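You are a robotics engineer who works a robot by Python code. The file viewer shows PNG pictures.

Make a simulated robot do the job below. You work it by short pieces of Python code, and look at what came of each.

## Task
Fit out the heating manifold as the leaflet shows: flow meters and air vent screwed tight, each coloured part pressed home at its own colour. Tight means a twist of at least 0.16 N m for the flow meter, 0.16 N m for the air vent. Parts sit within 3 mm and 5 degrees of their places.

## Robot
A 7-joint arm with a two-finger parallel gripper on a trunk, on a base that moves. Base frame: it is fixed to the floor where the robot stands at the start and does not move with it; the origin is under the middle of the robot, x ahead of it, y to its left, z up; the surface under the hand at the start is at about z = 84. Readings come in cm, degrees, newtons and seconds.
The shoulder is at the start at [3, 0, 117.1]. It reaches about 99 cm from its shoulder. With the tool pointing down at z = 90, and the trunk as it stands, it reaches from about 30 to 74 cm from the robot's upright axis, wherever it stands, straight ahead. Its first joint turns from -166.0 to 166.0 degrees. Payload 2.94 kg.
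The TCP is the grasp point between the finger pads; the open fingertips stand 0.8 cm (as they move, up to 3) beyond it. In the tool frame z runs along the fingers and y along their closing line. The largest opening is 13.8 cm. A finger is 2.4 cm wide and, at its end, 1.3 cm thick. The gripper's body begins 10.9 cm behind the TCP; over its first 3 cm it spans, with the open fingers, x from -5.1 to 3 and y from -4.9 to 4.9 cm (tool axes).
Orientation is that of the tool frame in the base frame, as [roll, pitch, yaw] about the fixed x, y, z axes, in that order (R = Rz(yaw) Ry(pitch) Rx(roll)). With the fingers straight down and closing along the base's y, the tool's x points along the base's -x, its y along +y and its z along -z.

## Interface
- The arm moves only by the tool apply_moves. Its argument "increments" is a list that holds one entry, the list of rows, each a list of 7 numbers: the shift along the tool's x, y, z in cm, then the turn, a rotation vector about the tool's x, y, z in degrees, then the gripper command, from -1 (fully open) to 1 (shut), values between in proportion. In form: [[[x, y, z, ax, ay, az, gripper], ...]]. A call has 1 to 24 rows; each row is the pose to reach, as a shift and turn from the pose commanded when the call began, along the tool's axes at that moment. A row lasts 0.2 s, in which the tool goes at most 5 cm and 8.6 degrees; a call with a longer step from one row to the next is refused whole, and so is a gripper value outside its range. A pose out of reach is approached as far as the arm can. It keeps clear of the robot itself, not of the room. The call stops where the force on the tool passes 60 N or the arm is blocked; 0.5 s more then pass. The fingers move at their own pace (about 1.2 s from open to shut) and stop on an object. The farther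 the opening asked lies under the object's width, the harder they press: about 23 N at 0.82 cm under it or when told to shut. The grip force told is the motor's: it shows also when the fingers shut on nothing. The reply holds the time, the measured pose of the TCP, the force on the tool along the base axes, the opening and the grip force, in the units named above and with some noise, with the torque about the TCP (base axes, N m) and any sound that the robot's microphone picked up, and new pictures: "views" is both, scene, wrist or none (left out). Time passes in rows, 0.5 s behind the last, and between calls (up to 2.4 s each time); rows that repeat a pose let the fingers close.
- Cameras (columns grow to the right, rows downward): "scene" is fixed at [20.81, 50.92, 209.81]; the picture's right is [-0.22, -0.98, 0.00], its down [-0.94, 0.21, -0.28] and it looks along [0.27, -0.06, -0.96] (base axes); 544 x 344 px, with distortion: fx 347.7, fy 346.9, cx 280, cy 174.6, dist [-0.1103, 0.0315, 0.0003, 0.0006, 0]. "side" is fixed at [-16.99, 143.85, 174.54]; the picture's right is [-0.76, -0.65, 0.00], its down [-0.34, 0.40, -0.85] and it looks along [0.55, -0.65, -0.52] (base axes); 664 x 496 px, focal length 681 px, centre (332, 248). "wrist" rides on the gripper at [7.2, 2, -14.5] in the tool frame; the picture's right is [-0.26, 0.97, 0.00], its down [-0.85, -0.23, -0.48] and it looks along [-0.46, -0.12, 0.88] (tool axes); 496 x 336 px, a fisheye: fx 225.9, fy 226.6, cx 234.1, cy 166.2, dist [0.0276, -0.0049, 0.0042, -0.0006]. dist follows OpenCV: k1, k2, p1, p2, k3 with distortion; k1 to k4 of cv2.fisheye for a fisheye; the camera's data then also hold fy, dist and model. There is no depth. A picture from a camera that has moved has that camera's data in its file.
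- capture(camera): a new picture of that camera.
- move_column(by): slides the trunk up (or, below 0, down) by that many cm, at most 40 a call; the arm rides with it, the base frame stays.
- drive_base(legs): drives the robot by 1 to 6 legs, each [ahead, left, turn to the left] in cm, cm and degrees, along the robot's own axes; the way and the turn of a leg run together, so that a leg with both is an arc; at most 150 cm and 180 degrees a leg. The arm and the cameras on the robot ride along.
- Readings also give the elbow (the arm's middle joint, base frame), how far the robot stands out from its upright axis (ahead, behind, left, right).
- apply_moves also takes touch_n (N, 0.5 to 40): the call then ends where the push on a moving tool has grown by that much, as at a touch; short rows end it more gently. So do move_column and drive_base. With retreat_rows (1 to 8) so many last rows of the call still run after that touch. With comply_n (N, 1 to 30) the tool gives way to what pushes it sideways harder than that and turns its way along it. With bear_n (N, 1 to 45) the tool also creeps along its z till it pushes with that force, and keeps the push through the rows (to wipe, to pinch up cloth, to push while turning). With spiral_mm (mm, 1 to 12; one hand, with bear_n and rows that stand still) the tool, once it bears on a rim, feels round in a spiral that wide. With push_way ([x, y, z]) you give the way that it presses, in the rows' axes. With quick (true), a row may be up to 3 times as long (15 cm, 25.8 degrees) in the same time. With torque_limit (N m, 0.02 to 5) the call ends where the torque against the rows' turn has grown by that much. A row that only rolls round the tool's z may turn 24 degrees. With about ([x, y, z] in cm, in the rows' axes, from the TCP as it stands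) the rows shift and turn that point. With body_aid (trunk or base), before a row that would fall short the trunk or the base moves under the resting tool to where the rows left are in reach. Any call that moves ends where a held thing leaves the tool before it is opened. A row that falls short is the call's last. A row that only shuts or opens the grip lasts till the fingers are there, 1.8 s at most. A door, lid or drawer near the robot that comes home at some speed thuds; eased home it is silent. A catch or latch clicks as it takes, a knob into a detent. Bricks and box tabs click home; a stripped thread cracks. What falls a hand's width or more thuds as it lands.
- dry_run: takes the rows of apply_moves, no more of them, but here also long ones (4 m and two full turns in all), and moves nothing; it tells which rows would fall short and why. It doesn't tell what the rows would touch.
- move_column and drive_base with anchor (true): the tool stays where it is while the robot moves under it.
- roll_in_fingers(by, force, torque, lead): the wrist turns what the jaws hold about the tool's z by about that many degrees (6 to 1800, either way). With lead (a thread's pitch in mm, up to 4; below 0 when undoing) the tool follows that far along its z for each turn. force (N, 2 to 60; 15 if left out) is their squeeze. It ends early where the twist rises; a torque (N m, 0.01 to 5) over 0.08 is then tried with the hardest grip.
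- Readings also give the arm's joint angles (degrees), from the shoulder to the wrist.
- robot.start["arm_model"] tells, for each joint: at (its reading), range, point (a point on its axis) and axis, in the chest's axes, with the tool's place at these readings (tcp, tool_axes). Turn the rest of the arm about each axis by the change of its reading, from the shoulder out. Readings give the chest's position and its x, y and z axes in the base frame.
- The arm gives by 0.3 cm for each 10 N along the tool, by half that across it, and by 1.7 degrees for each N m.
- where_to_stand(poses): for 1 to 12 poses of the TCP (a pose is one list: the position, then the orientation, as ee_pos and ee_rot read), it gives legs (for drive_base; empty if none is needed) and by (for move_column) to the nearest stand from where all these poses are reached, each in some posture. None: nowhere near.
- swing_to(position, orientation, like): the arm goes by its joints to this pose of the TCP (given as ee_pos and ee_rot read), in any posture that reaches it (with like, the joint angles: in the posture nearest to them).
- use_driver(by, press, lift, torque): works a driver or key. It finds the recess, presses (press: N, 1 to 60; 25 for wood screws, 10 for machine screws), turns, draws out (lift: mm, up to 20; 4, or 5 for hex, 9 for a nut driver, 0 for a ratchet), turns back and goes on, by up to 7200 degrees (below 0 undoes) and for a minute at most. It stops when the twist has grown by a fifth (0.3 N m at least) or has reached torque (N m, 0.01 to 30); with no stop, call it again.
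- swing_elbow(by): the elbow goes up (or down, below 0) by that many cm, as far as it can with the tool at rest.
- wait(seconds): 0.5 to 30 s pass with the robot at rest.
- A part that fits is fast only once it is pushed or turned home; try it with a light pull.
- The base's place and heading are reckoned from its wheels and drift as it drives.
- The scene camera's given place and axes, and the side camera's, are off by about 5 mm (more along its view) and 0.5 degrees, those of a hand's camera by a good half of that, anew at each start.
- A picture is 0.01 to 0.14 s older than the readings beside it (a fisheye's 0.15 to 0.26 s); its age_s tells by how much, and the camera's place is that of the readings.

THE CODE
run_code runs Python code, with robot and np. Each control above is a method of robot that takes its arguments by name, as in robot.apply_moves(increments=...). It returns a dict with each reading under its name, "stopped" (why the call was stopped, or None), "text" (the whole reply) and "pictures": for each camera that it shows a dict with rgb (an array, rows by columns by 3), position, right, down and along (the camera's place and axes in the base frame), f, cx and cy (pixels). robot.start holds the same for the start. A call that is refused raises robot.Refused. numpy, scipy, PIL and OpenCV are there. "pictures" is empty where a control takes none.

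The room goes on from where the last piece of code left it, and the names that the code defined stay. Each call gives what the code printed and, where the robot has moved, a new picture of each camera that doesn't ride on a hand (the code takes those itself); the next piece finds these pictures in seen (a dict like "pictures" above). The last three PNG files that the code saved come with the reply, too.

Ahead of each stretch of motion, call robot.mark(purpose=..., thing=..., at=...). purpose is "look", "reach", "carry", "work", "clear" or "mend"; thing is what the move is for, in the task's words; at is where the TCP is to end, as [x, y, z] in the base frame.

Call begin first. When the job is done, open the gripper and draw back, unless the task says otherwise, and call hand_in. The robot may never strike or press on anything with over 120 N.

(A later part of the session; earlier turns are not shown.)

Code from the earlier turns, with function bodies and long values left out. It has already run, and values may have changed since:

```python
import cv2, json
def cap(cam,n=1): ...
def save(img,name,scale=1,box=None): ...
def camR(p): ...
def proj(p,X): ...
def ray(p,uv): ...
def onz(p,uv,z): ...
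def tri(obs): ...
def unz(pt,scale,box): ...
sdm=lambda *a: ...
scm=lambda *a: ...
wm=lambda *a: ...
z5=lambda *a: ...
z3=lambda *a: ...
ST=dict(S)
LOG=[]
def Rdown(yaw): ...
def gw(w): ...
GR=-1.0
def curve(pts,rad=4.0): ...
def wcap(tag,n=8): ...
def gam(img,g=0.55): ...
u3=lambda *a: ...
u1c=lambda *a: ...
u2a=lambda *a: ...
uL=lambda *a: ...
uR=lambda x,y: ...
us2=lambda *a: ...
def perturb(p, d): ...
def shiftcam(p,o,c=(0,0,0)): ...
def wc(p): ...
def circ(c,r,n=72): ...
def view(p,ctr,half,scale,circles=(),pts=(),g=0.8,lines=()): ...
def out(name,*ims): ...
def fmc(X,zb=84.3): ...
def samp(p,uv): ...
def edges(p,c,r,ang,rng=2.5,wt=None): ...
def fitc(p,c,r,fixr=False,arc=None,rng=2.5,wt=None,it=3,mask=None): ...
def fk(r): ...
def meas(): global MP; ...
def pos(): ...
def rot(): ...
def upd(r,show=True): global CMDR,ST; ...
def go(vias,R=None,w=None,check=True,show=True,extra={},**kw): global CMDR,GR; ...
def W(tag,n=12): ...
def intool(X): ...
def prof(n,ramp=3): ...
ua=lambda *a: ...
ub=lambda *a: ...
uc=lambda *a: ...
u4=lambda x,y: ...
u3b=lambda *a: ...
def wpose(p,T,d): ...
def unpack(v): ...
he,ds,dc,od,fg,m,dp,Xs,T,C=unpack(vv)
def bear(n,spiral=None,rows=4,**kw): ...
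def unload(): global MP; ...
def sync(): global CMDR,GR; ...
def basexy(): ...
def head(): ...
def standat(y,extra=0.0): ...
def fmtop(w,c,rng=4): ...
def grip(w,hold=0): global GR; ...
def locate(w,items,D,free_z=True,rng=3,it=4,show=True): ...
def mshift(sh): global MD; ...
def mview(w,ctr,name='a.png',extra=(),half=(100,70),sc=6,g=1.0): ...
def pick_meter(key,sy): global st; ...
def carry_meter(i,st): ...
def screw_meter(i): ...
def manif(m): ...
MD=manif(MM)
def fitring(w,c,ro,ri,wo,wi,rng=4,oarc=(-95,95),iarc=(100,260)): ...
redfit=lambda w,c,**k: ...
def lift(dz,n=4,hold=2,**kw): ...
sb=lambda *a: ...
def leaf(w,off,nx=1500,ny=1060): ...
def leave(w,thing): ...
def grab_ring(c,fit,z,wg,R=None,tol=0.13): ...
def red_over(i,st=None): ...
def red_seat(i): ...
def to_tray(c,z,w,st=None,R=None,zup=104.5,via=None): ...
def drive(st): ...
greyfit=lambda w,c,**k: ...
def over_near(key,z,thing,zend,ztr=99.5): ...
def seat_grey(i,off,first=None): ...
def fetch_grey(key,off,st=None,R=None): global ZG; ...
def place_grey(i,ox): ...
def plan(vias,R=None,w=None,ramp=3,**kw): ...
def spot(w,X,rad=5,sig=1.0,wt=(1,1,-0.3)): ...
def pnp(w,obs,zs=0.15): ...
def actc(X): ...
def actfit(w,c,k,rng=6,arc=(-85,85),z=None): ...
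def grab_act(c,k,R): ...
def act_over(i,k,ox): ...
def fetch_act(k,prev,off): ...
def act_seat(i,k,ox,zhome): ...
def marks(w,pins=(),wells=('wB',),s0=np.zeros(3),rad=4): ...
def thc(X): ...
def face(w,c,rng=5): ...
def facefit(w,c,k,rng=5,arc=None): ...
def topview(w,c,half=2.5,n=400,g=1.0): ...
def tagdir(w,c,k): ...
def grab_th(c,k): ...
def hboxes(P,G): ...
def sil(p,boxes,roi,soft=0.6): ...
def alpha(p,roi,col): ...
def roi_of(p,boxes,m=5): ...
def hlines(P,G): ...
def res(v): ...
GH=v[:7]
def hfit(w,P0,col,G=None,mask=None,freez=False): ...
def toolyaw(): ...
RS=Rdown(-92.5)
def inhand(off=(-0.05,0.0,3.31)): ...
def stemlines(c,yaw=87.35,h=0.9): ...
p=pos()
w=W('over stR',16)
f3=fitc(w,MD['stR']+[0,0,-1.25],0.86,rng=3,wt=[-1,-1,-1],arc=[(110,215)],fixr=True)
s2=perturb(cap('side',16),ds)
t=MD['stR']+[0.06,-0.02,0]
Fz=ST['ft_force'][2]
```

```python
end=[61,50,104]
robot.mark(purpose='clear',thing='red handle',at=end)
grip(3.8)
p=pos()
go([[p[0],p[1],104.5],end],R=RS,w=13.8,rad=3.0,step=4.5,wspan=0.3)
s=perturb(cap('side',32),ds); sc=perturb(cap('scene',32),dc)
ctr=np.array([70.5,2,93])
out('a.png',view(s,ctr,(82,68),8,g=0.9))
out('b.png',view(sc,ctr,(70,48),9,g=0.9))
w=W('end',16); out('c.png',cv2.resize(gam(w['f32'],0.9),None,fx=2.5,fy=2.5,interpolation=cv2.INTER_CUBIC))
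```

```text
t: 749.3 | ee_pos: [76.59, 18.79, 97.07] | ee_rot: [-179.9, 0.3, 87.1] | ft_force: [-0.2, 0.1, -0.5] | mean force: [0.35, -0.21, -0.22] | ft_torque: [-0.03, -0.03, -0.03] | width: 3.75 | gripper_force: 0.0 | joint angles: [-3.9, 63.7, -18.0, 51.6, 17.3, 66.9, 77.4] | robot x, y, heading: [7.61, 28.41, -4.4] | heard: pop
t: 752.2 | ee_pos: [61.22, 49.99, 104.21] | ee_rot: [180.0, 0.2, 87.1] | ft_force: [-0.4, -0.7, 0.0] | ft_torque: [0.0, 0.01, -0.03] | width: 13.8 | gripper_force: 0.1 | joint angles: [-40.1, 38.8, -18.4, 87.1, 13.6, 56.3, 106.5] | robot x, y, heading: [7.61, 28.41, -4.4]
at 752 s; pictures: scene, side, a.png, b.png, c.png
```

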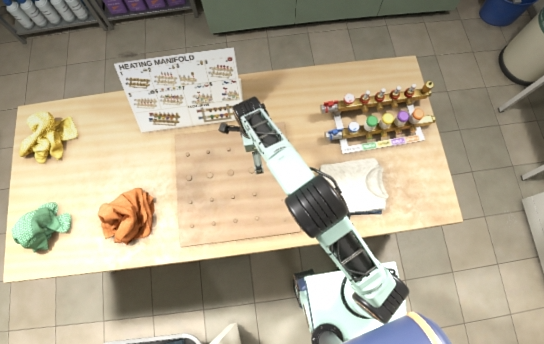

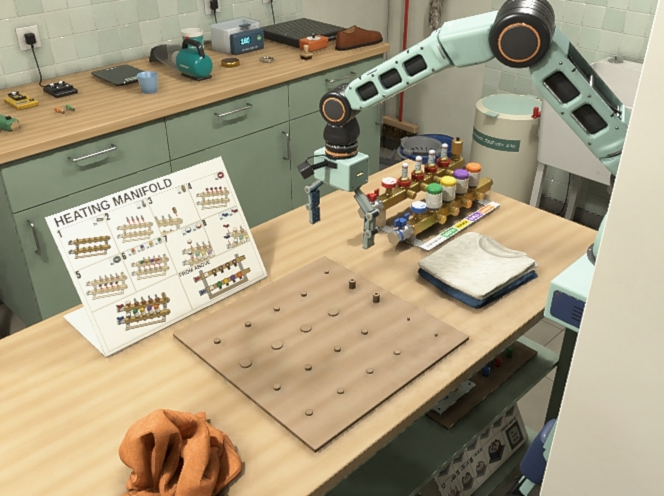

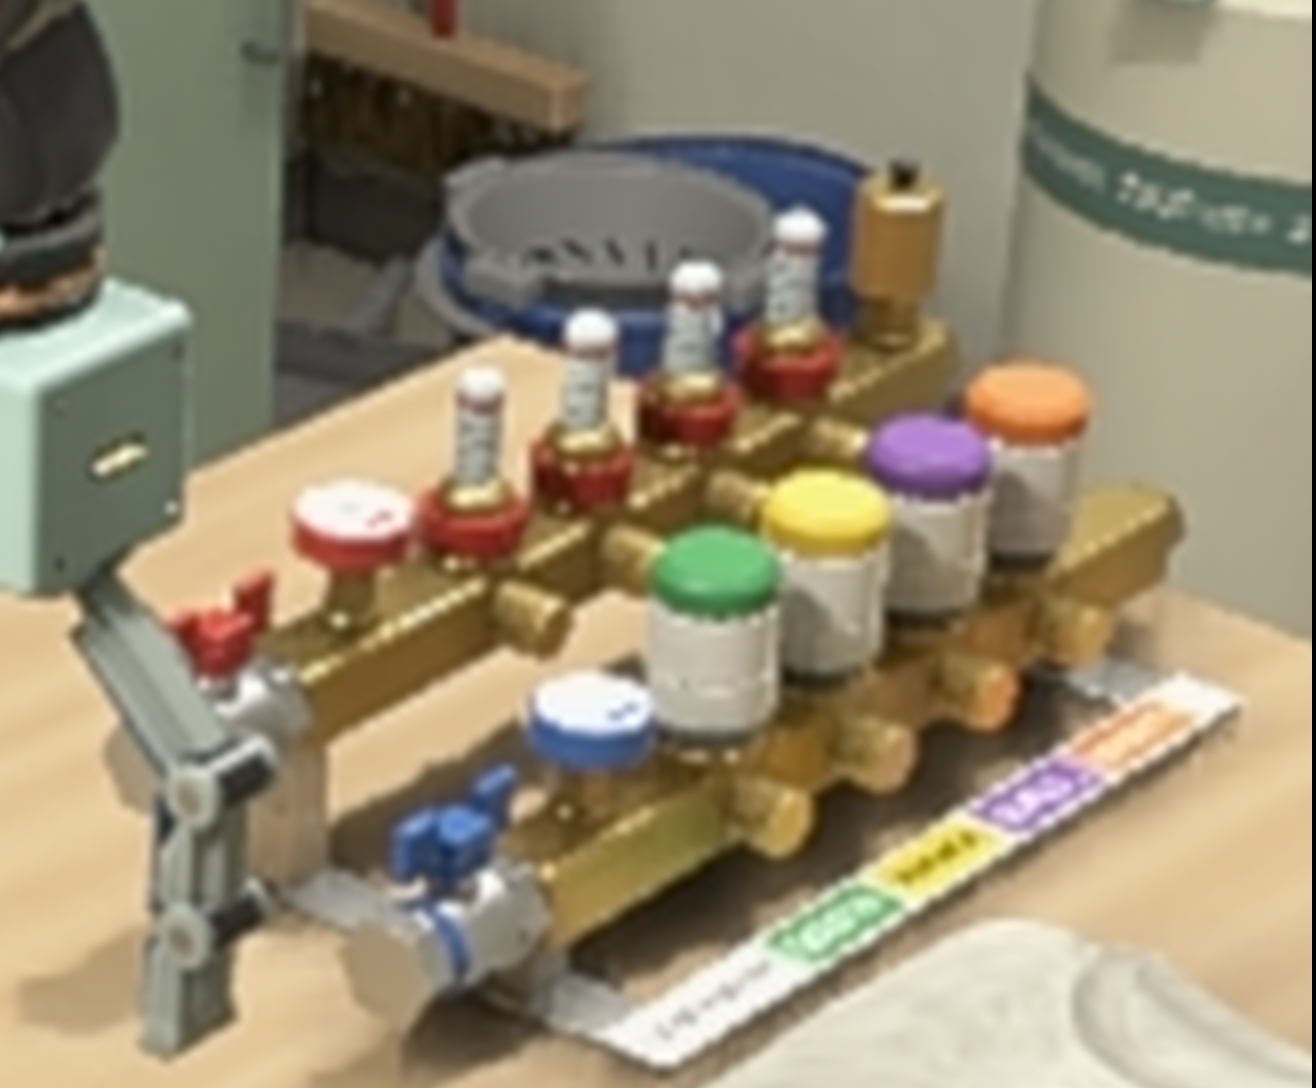

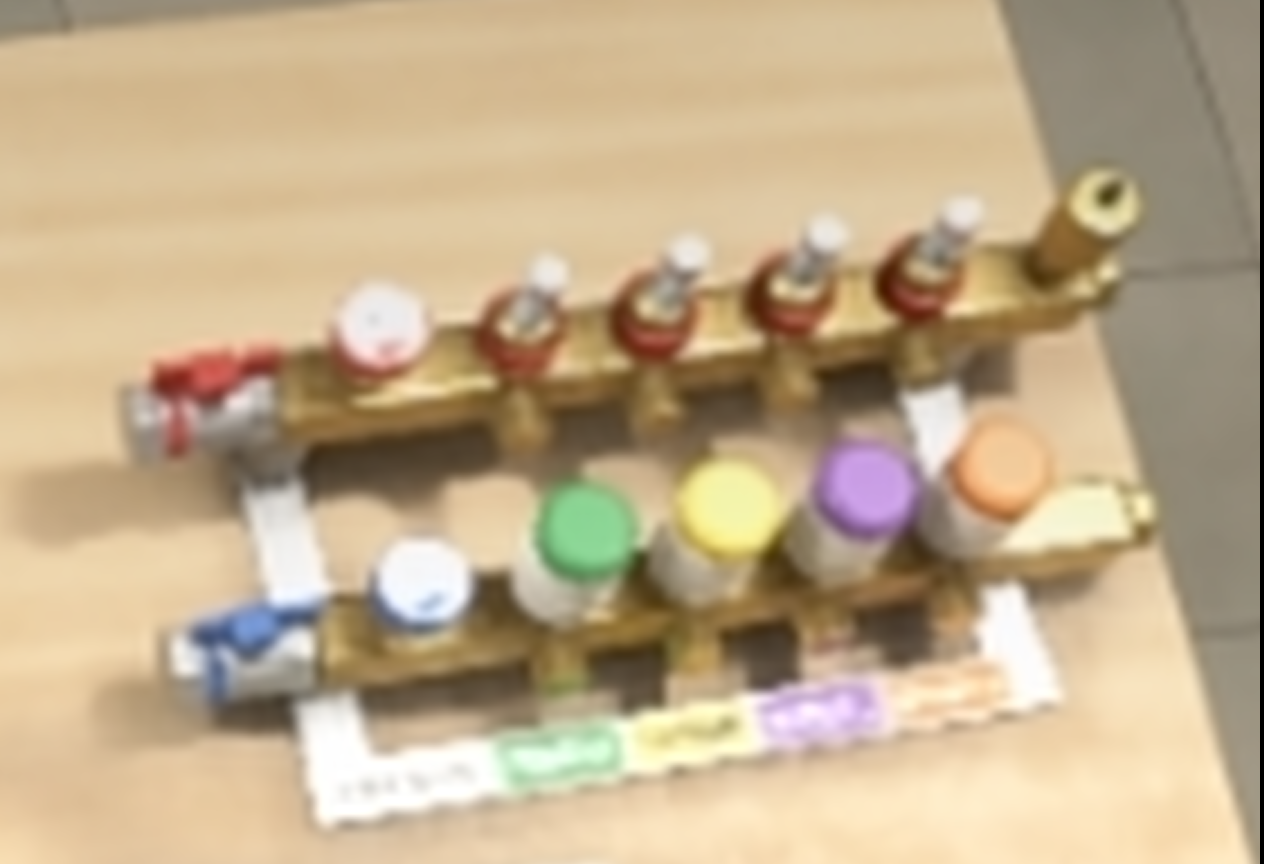

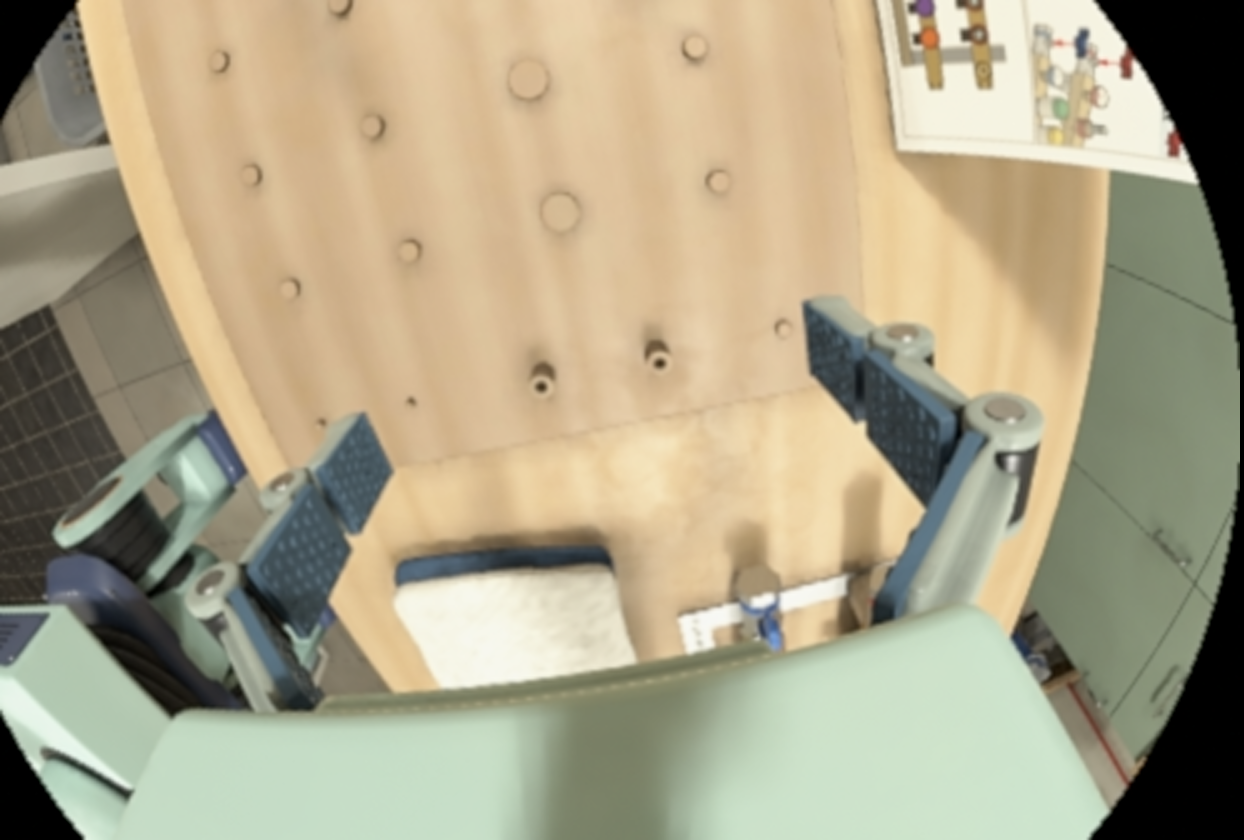

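```python
for L in LOG:
    h=[l for l in L['text'].split('\n') if l.startswith('heard')]
    if h: print(L['text'].split('\n')[0],L['ee_pos'],h)
off=np.array([-0.4,0,0])
PBm=[66.66-0.33,19.37+0.3,89.96,87.35]; PRm=[76.6-0.33,18.83+0.3,93.5,87.35]
out('a.png',view(s,np.array(PBm[:3])+[0,0,1],(22,20),16,lines=hlines(PBm,GH)),view(s,np.array(PRm[:3])+[0,0,1],(22,20),16,lines=hlines(PRm,GH)))
out('b.png',view(sc,np.array(PBm[:3])+[0,0,1],(16,14),22,lines=hlines(PBm,GH)),view(sc,np.array(PRm[:3])+[0,0,1],(16,14),22,lines=hlines(PRm,GH)))
```

```text
t: 623.5 [64.97, -11.99, 95.34] ['heard: snap']
t: 641.1 [65.21, -6.06, 95.08] ['heard: snap']
t: 659.4 [65.75, -0.1, 95.35] ['heard: snap']
t: 676.7 [66.01, 5.88, 94.83] ['heard: snap']
t: 693.6 [66.31, 12.44, 94.36] ['heard: snap']
t: 710.0 [76.24, 11.91, 97.99] ['heard: snap']
t: 728.5 [66.71, 19.27, 93.23] ['heard: snap']
t: 745.6 [76.63, 18.76, 97.04] ['heard: snap']
t: 749.3 [76.59, 18.79, 97.07] ['heard: pop']
at 752 s; pictures: a.png, b.png
```

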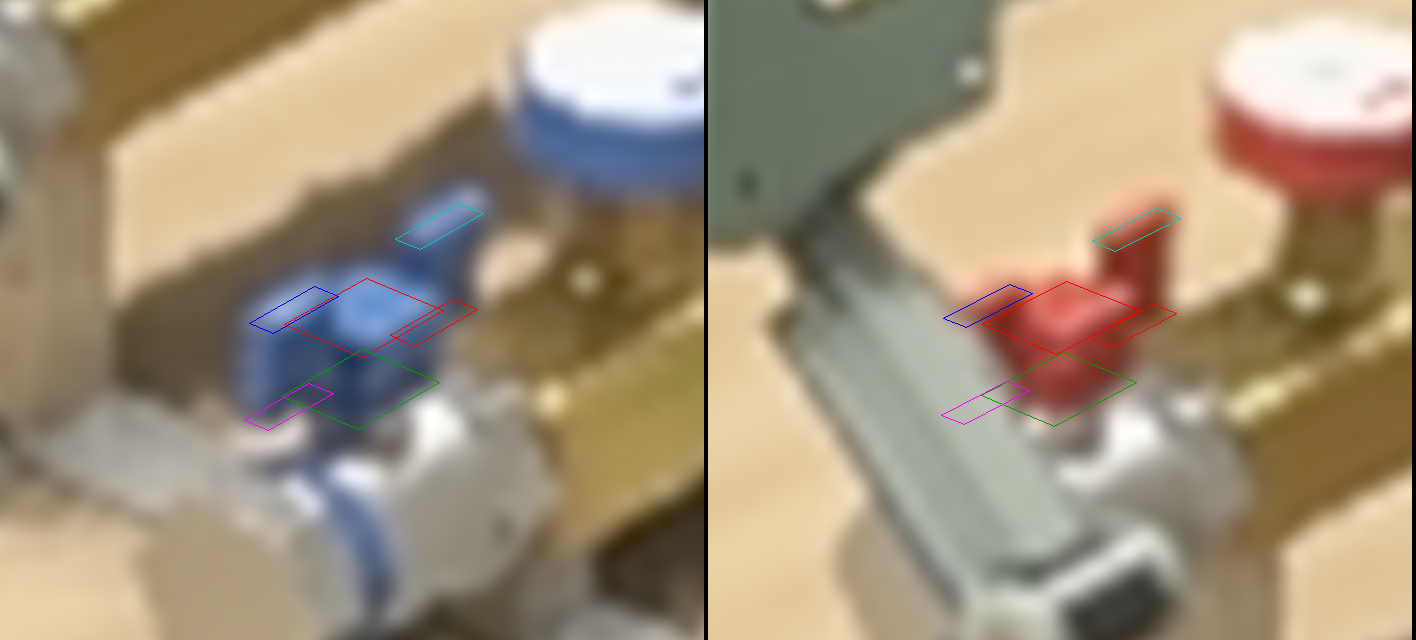

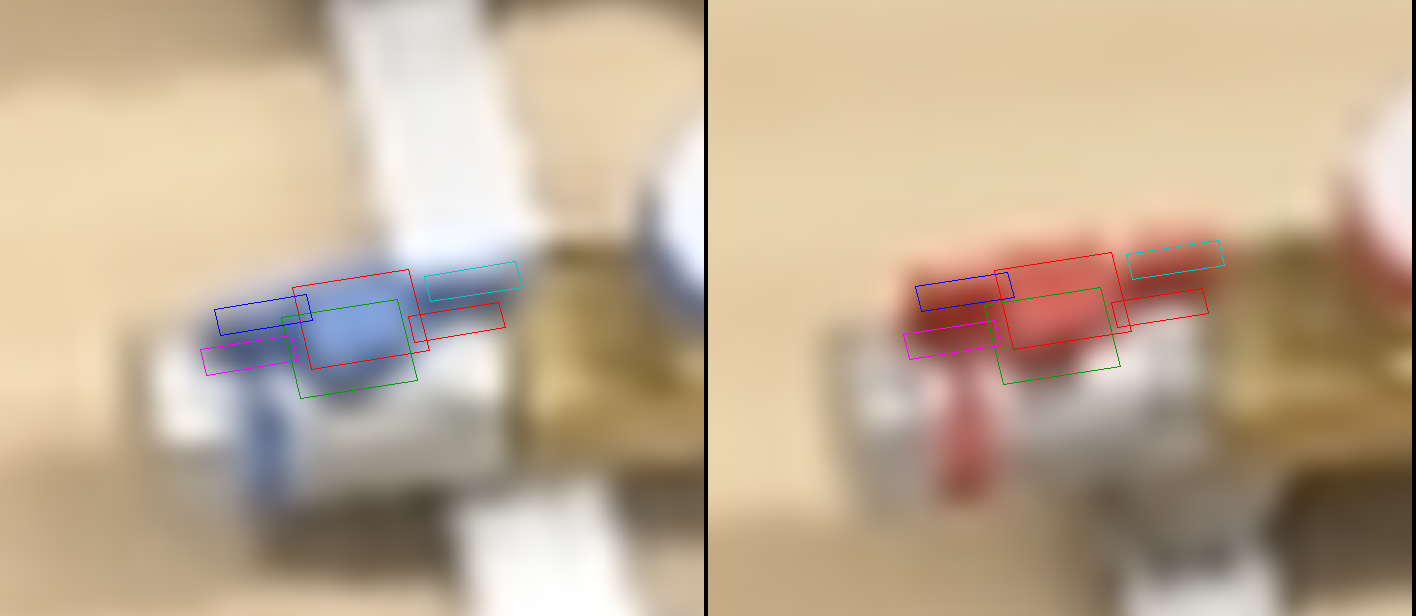

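```python
t=np.array([76.6,18.84,97.05])
robot.mark(purpose='mend',thing='red handle',at=list(t))
go([[t[0]-1,t[1]+2,104],[t[0],t[1],103],[t[0],t[1],99.6]],R=RS,w=3.8,rad=2.0,step=4.3)
w=W('mend hR',16); print(pos(),toolyaw())
P=[76.6,18.85,93.55,87.35]
out('a.png',view(w,np.array(P[:3]),(55,55),8,lines=hlines(P,GH)))
```

```text
t: 755.0 | ee_pos: [76.46, 18.6, 99.74] | ee_rot: [-180.0, 0.1, 87.2] | ft_force: [0.0, -0.2, -0.6] | ft_torque: [0.02, -0.01, -0.03] | width: 3.79 | gripper_force: 0.1 | joint angles: [-3.6, 61.6, -17.8, 51.3, 16.6, 69.2, 77.4] | robot x, y, heading: [7.61, 28.41, -4.4]
[76.49 18.67 99.67] 87.20752159614696
at 755 s; pictures: scene, side, a.png
```

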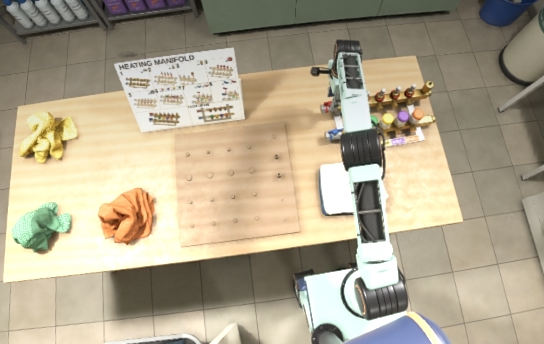

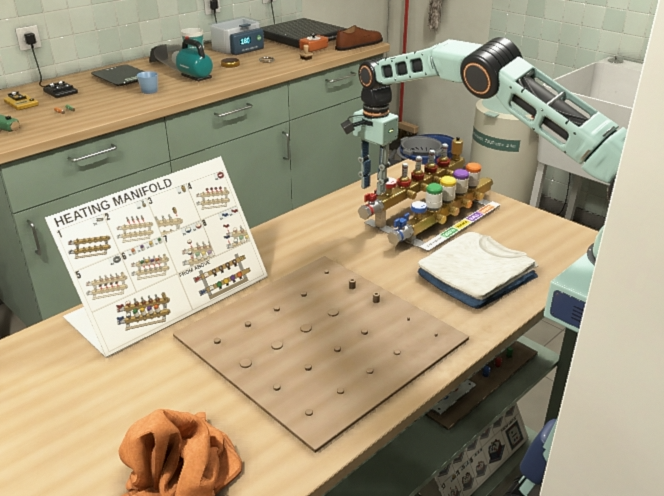

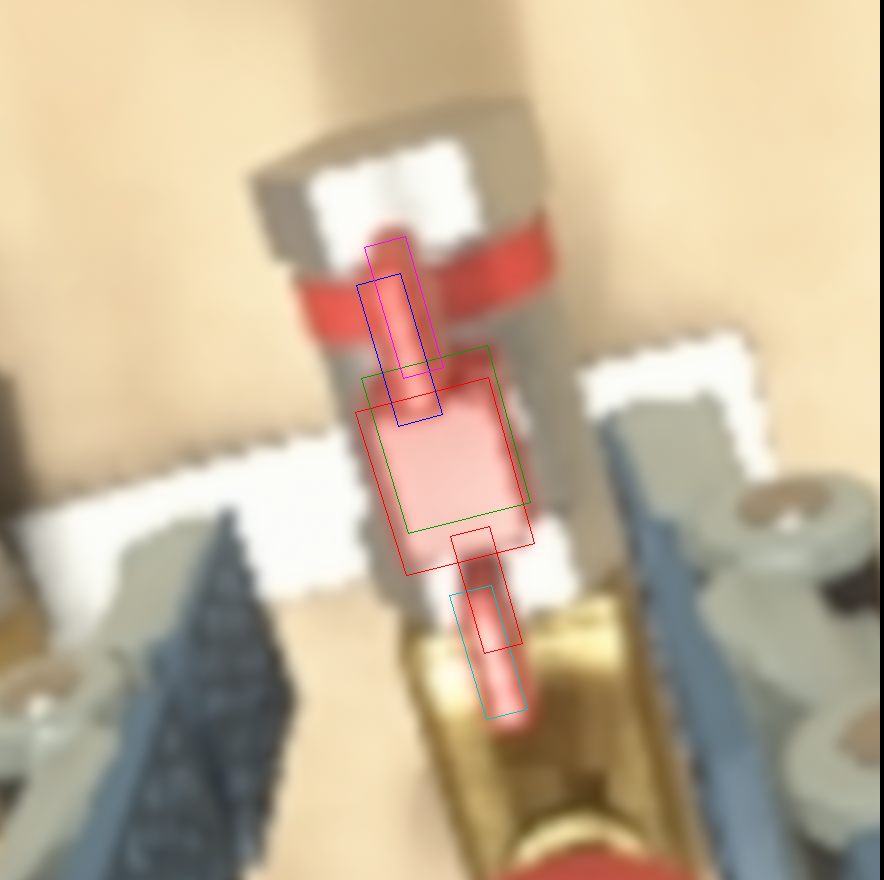

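```python
go([[76.62,18.85,98.6],[76.62,18.85,97.05]],R=RS,step=0.9,rad=0.5,ghold=0.4)
z0=pos()[2]; print(pos())
r=lift(0.2,n=1); print(pos(), pos()[2]-z0)
```

```text
t: 757.0 | ee_pos: [76.6, 18.72, 96.99] | ee_rot: [179.9, 0.1, 87.2] | ft_force: [0.6, 0.1, 0.4] | ft_torque: [-0.01, 0.01, -0.01] | width: 1.6 | gripper_force: 23.5 | joint angles: [-3.6, 63.7, -17.5, 51.6, 16.9, 66.7, 77.3] | robot x, y, heading: [7.61, 28.41, -4.4]
[76.58 18.84 96.99]
t: 757.7 | ee_pos: [76.59, 18.75, 97.34] | ee_rot: [-180.0, 0.1, 87.2] | ft_force: [-0.5, -0.1, 0.6] | mean force: [0.04, -0.03, -0.13] | ft_torque: [0.02, 0.02, -0.01] | width: 1.6 | gripper_force: 23.0 | joint angles: [-3.6, 63.5, -17.5, 51.5, 16.9, 67.1, 77.4] | robot x, y, heading: [7.61, 28.41, -4.4]
[76.59 18.82 97.32] 0.33413103957259693
at 758 s; pictures: scene, side
```

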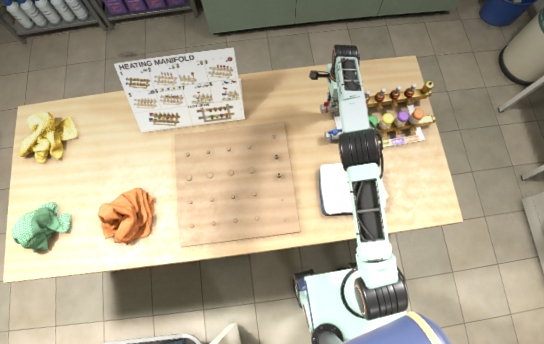

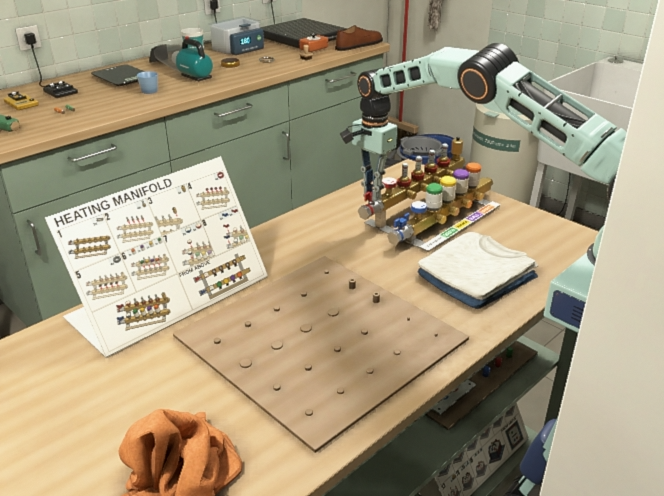

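```python
r=lift(1.1,n=2,hold=0); print(pos())
r=go([[76.62,18.83,98.15],[76.62,18.83,96.7]],R=RS,step=0.25,rad=0.1,extra=dict(touch_n=4))
print(pos())
```

```text
t: 758.5 | ee_pos: [76.56, 18.7, 98.31] | ee_rot: [179.9, 0.1, 87.2] | ft_force: [-0.3, -0.5, 0.0] | ft_torque: [0.04, -0.03, -0.02] | width: 1.6 | gripper_force: 23.2 | joint angles: [-3.6, 62.7, -17.6, 51.3, 16.7, 67.9, 77.5] | robot x, y, heading: [7.61, 28.41, -4.4]
[76.59 18.82 98.28]
t: 760.8 | ee_pos: [76.71, 18.69, 96.96] | ee_rot: [179.9, 0.1, 87.2] | ft_force: [0.6, -1.7, 2.3] | ft_torque: [-0.03, -0.02, 0.01] | width: 1.6 | gripper_force: 22.6 | joint angles: [-3.5, 63.9, -17.4, 51.4, 16.9, 66.7, 77.4] | robot x, y, heading: [7.61, 28.41, -4.4] | heard: snap
[76.68 18.78 96.87]
at 761 s; pictures: scene, side
```

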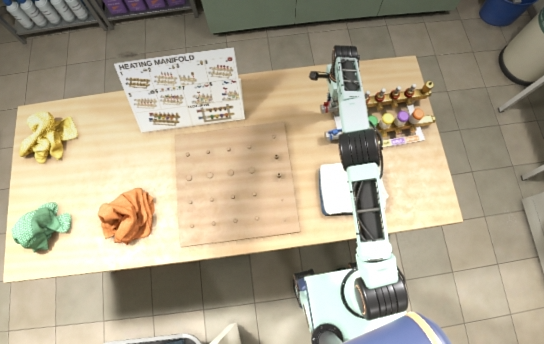

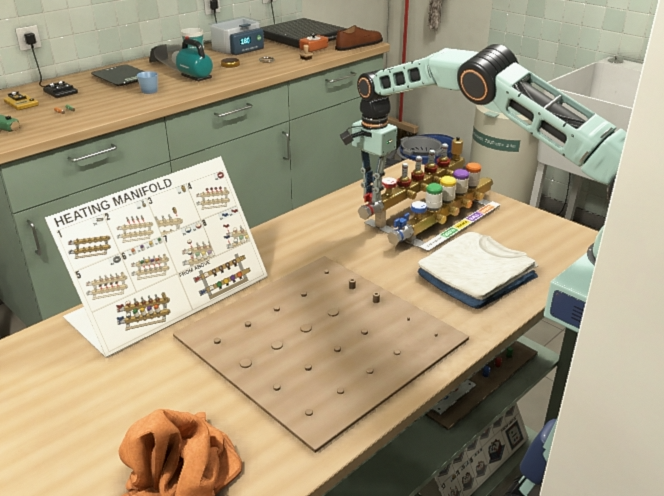

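```python
robot.mark(purpose='work',thing='red handle',at=[76.65,18.8,96.9])
r=lift(0.3,n=2); print(pos())
```

```text
t: 761.6 | ee_pos: [76.71, 18.7, 96.97] | ee_rot: [179.9, 0.2, 87.2] | ft_force: [2.9, -2.4, -2.4] | mean force: [3.08, -2.13, -2.79] | ft_torque: [-0.05, -0.04, 0.01] | width: 1.6 | gripper_force: 23.0 | joint angles: [-3.6, 63.7, -17.5, 51.8, 16.9, 66.5, 77.4] | robot x, y, heading: [7.61, 28.41, -4.4]
[76.68 18.79 96.87]
at 762 s; pictures: scene, side
```

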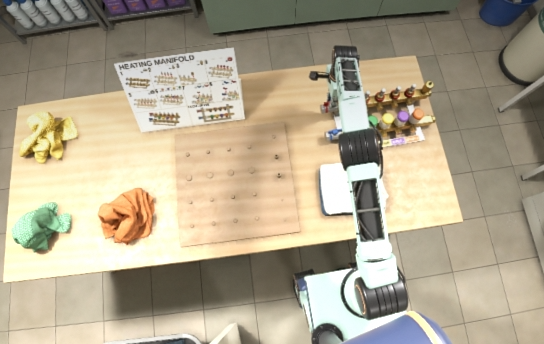

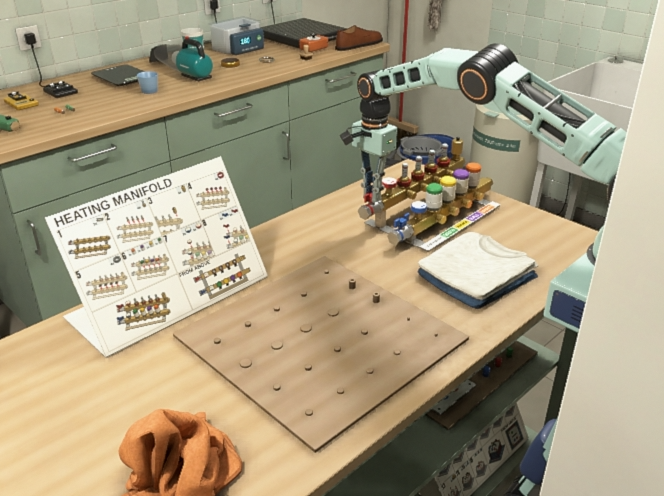

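```python
end=[60,54,104]
robot.mark(purpose='clear',thing='red handle',at=end)
g0=GR; GR=gw(3.8)
r=upd(robot.apply_moves(increments=[[[0,0,0.25,0,0,0,g0],[0,0,0.25,0,0,0,GR]]],views='none'))
if 'heard' not in r['text']:
    w=W('after hR',16); P=[76.65,18.82,93.55,87.35]
    imw=view(w,np.array(P[:3]),(55,55),8,lines=hlines(P,GH))
    p=pos()
    r=go([[p[0],p[1],104.5],end],R=RS,w=10,rad=3.0,step=4.5,wspan=0.3)
    s=perturb(cap('side',32),ds); sc=perturb(cap('scene',32),dc)
    ctr=np.array([70.5,2,93])
    out('a.png',view(s,ctr,(85,68),8,g=0.9))
    out('b.png',view(sc,ctr,(70,48),9,g=0.9))
    out('c.png',imw)
```

```text
t: 762.5 | ee_pos: [76.52, 18.84, 96.82] | ee_rot: [179.9, 0.2, 87.2] | ft_force: [-0.1, 0.5, 0.5] | ft_torque: [0.0, 0.0, 0.04] | width: 3.76 | gripper_force: 0.1 | joint angles: [-3.6, 63.8, -17.4, 51.7, 16.9, 66.5, 77.4] | robot x, y, heading: [7.61, 28.41, -4.4]
t: 765.7 | ee_pos: [60.28, 54.15, 103.92] | ee_rot: [179.9, 0.0, 87.2] | ft_force: [1.2, 0.3, 0.1] | ft_torque: [0.05, 0.02, 0.01] | width: 10.0 | gripper_force: 0.2 | joint angles: [-43.5, 40.1, -17.6, 85.1, 13.4, 57.0, 111.0] | robot x, y, heading: [7.61, 28.41, -4.4]
at 766 s; pictures: scene, side, a.png, b.png, c.png
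```

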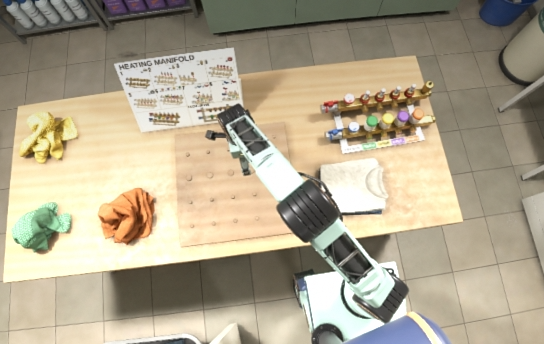

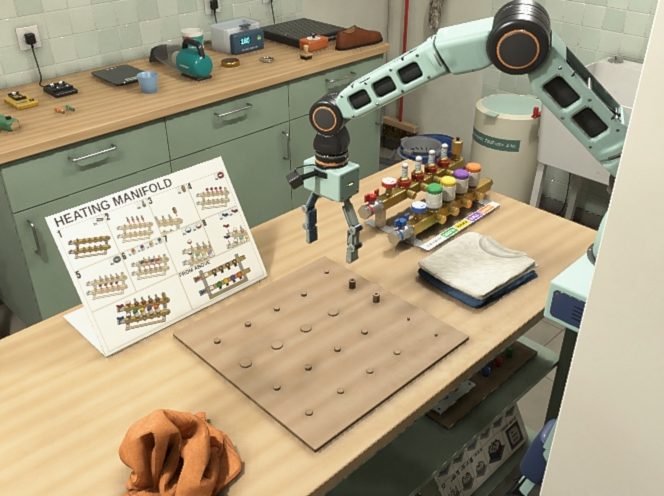

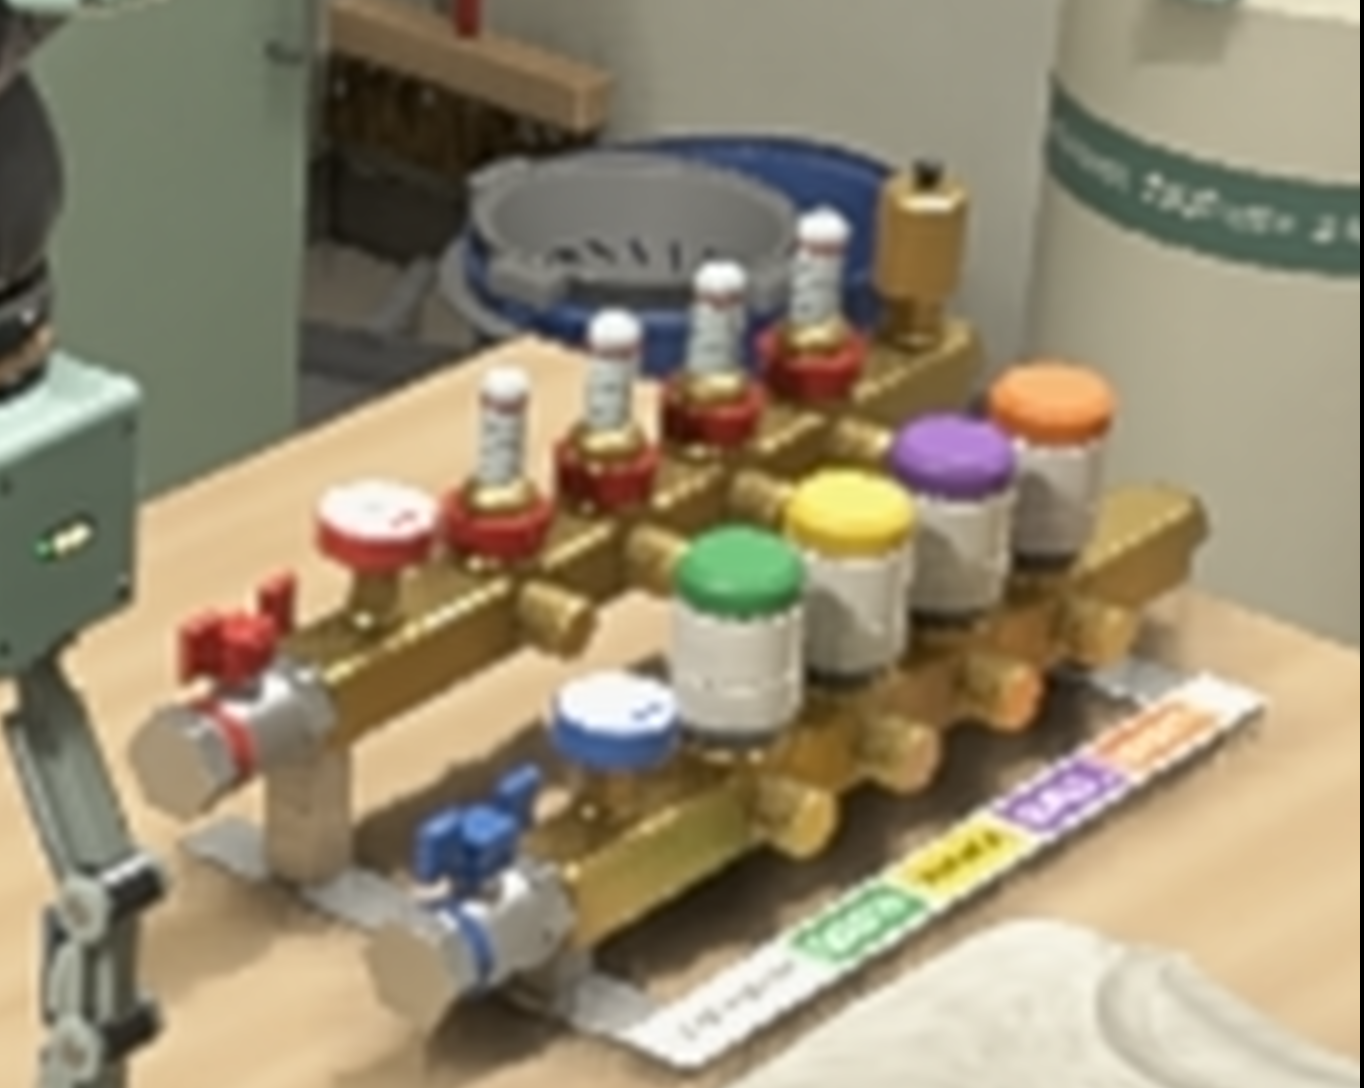

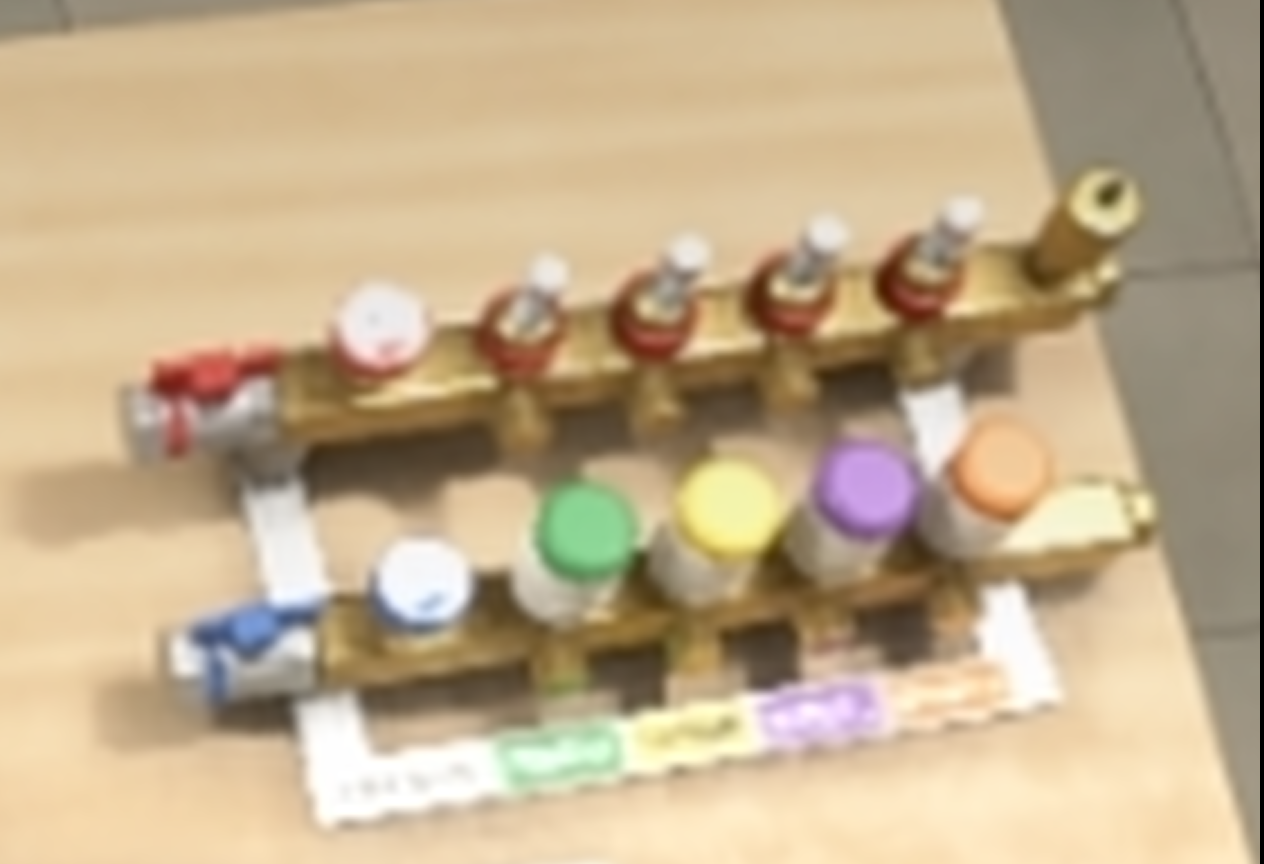

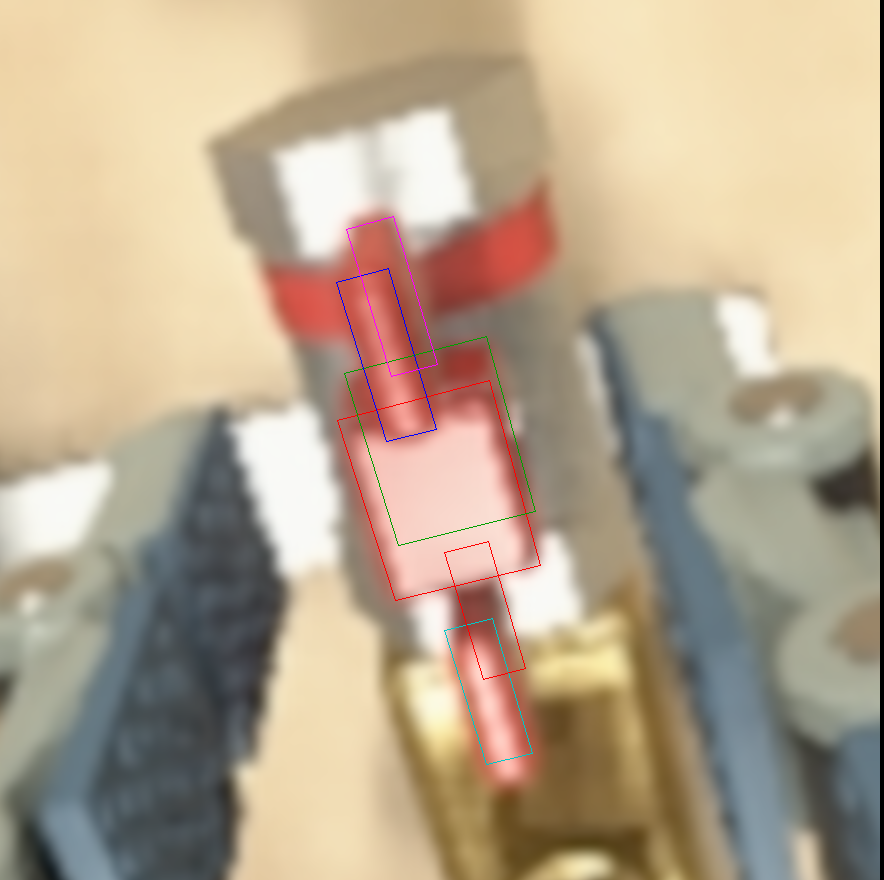

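```python
p0=robot.start['pictures']; print(list(p0))
from PIL import Image
a=p0['scene']['rgb']; b=seen['scene']['rgb'] if 'scene' in seen else cap('scene',1)['rgb']
b=robot.capture(camera='scene')['pictures']['scene']['rgb']
Image.fromarray(cv2.resize(np.vstack([a,b]).astype(np.uint8),None,fx=1.8,fy=1.8,interpolation=cv2.INTER_CUBIC)).save('a.png')
if 'side' in p0:
    b=robot.capture(camera='side')['pictures']['side']['rgb']
    Image.fromarray(np.hstack([p0['side']['rgb'],b]).astype(np.uint8)).save('b.png')
print('max force seen',max(np.linalg.norm(L['ft_force']) for L in LOG))
```

```text
['scene', 'wrist', 'side']
max force seen 30.484258232733826
at 766 s; pictures: a.png, b.png
```

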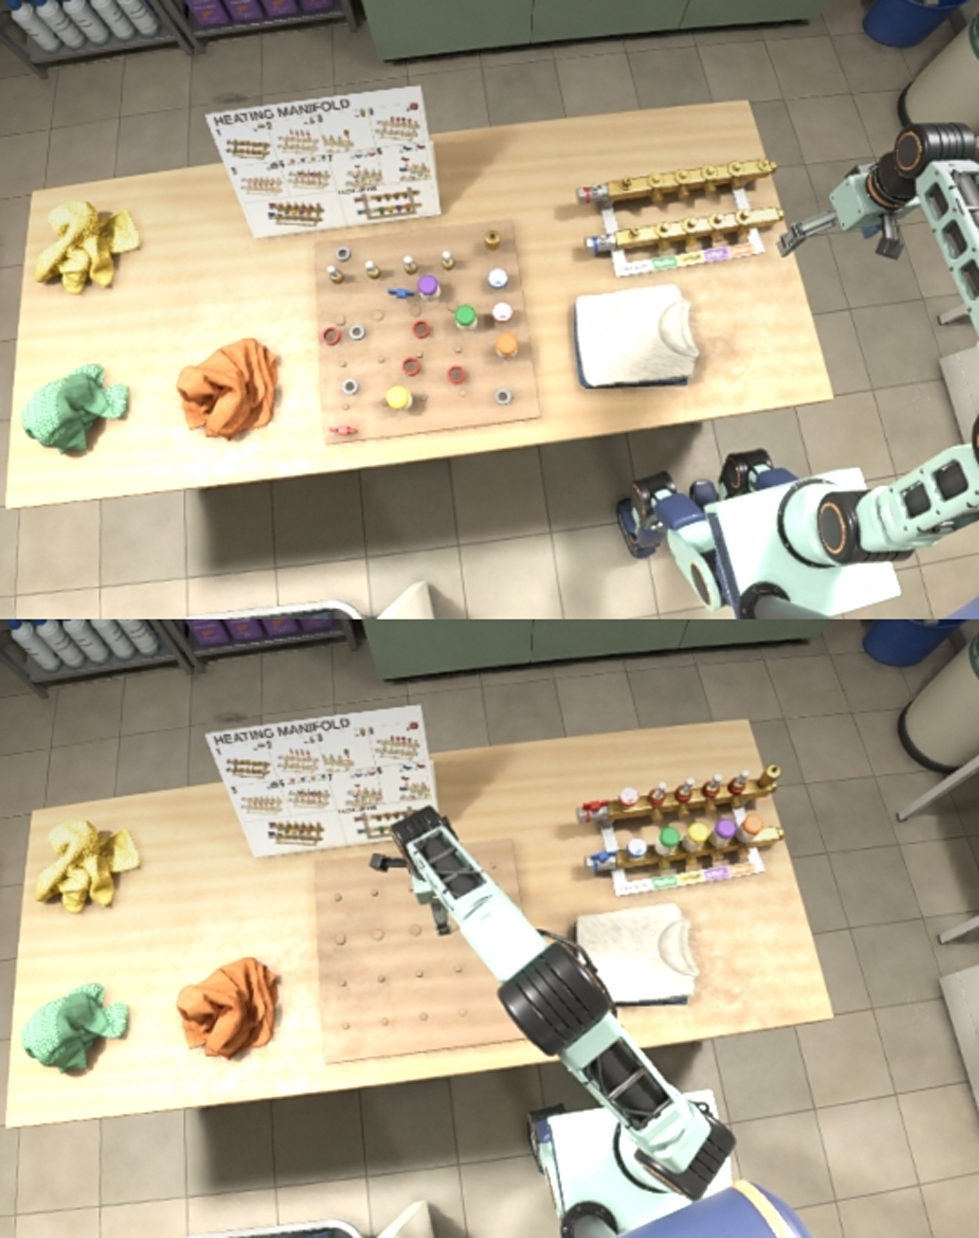

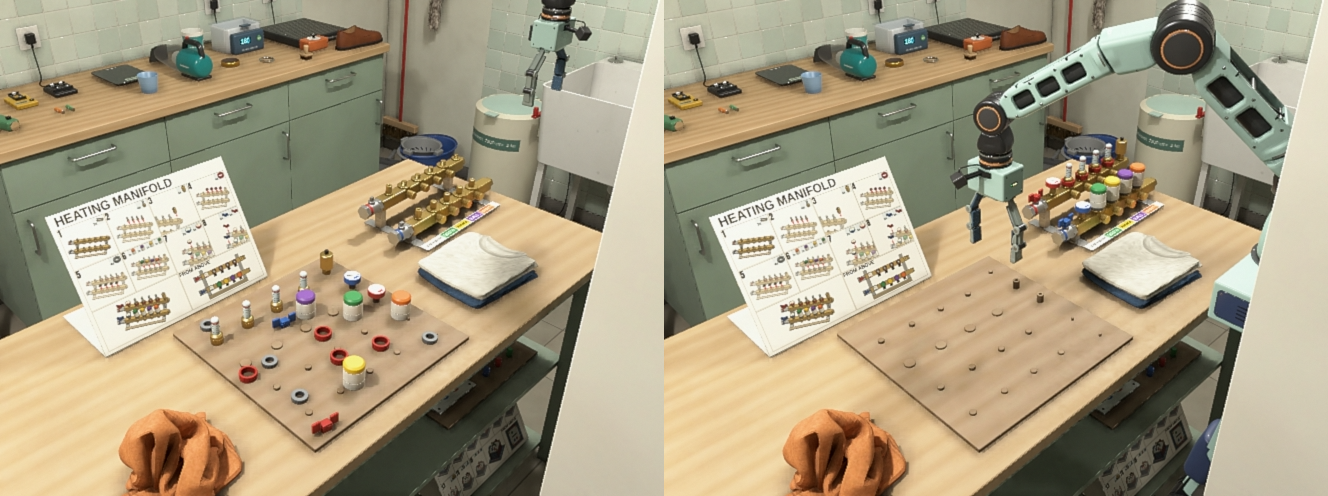

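Request:
hand_in()

```text
Handed in.
```

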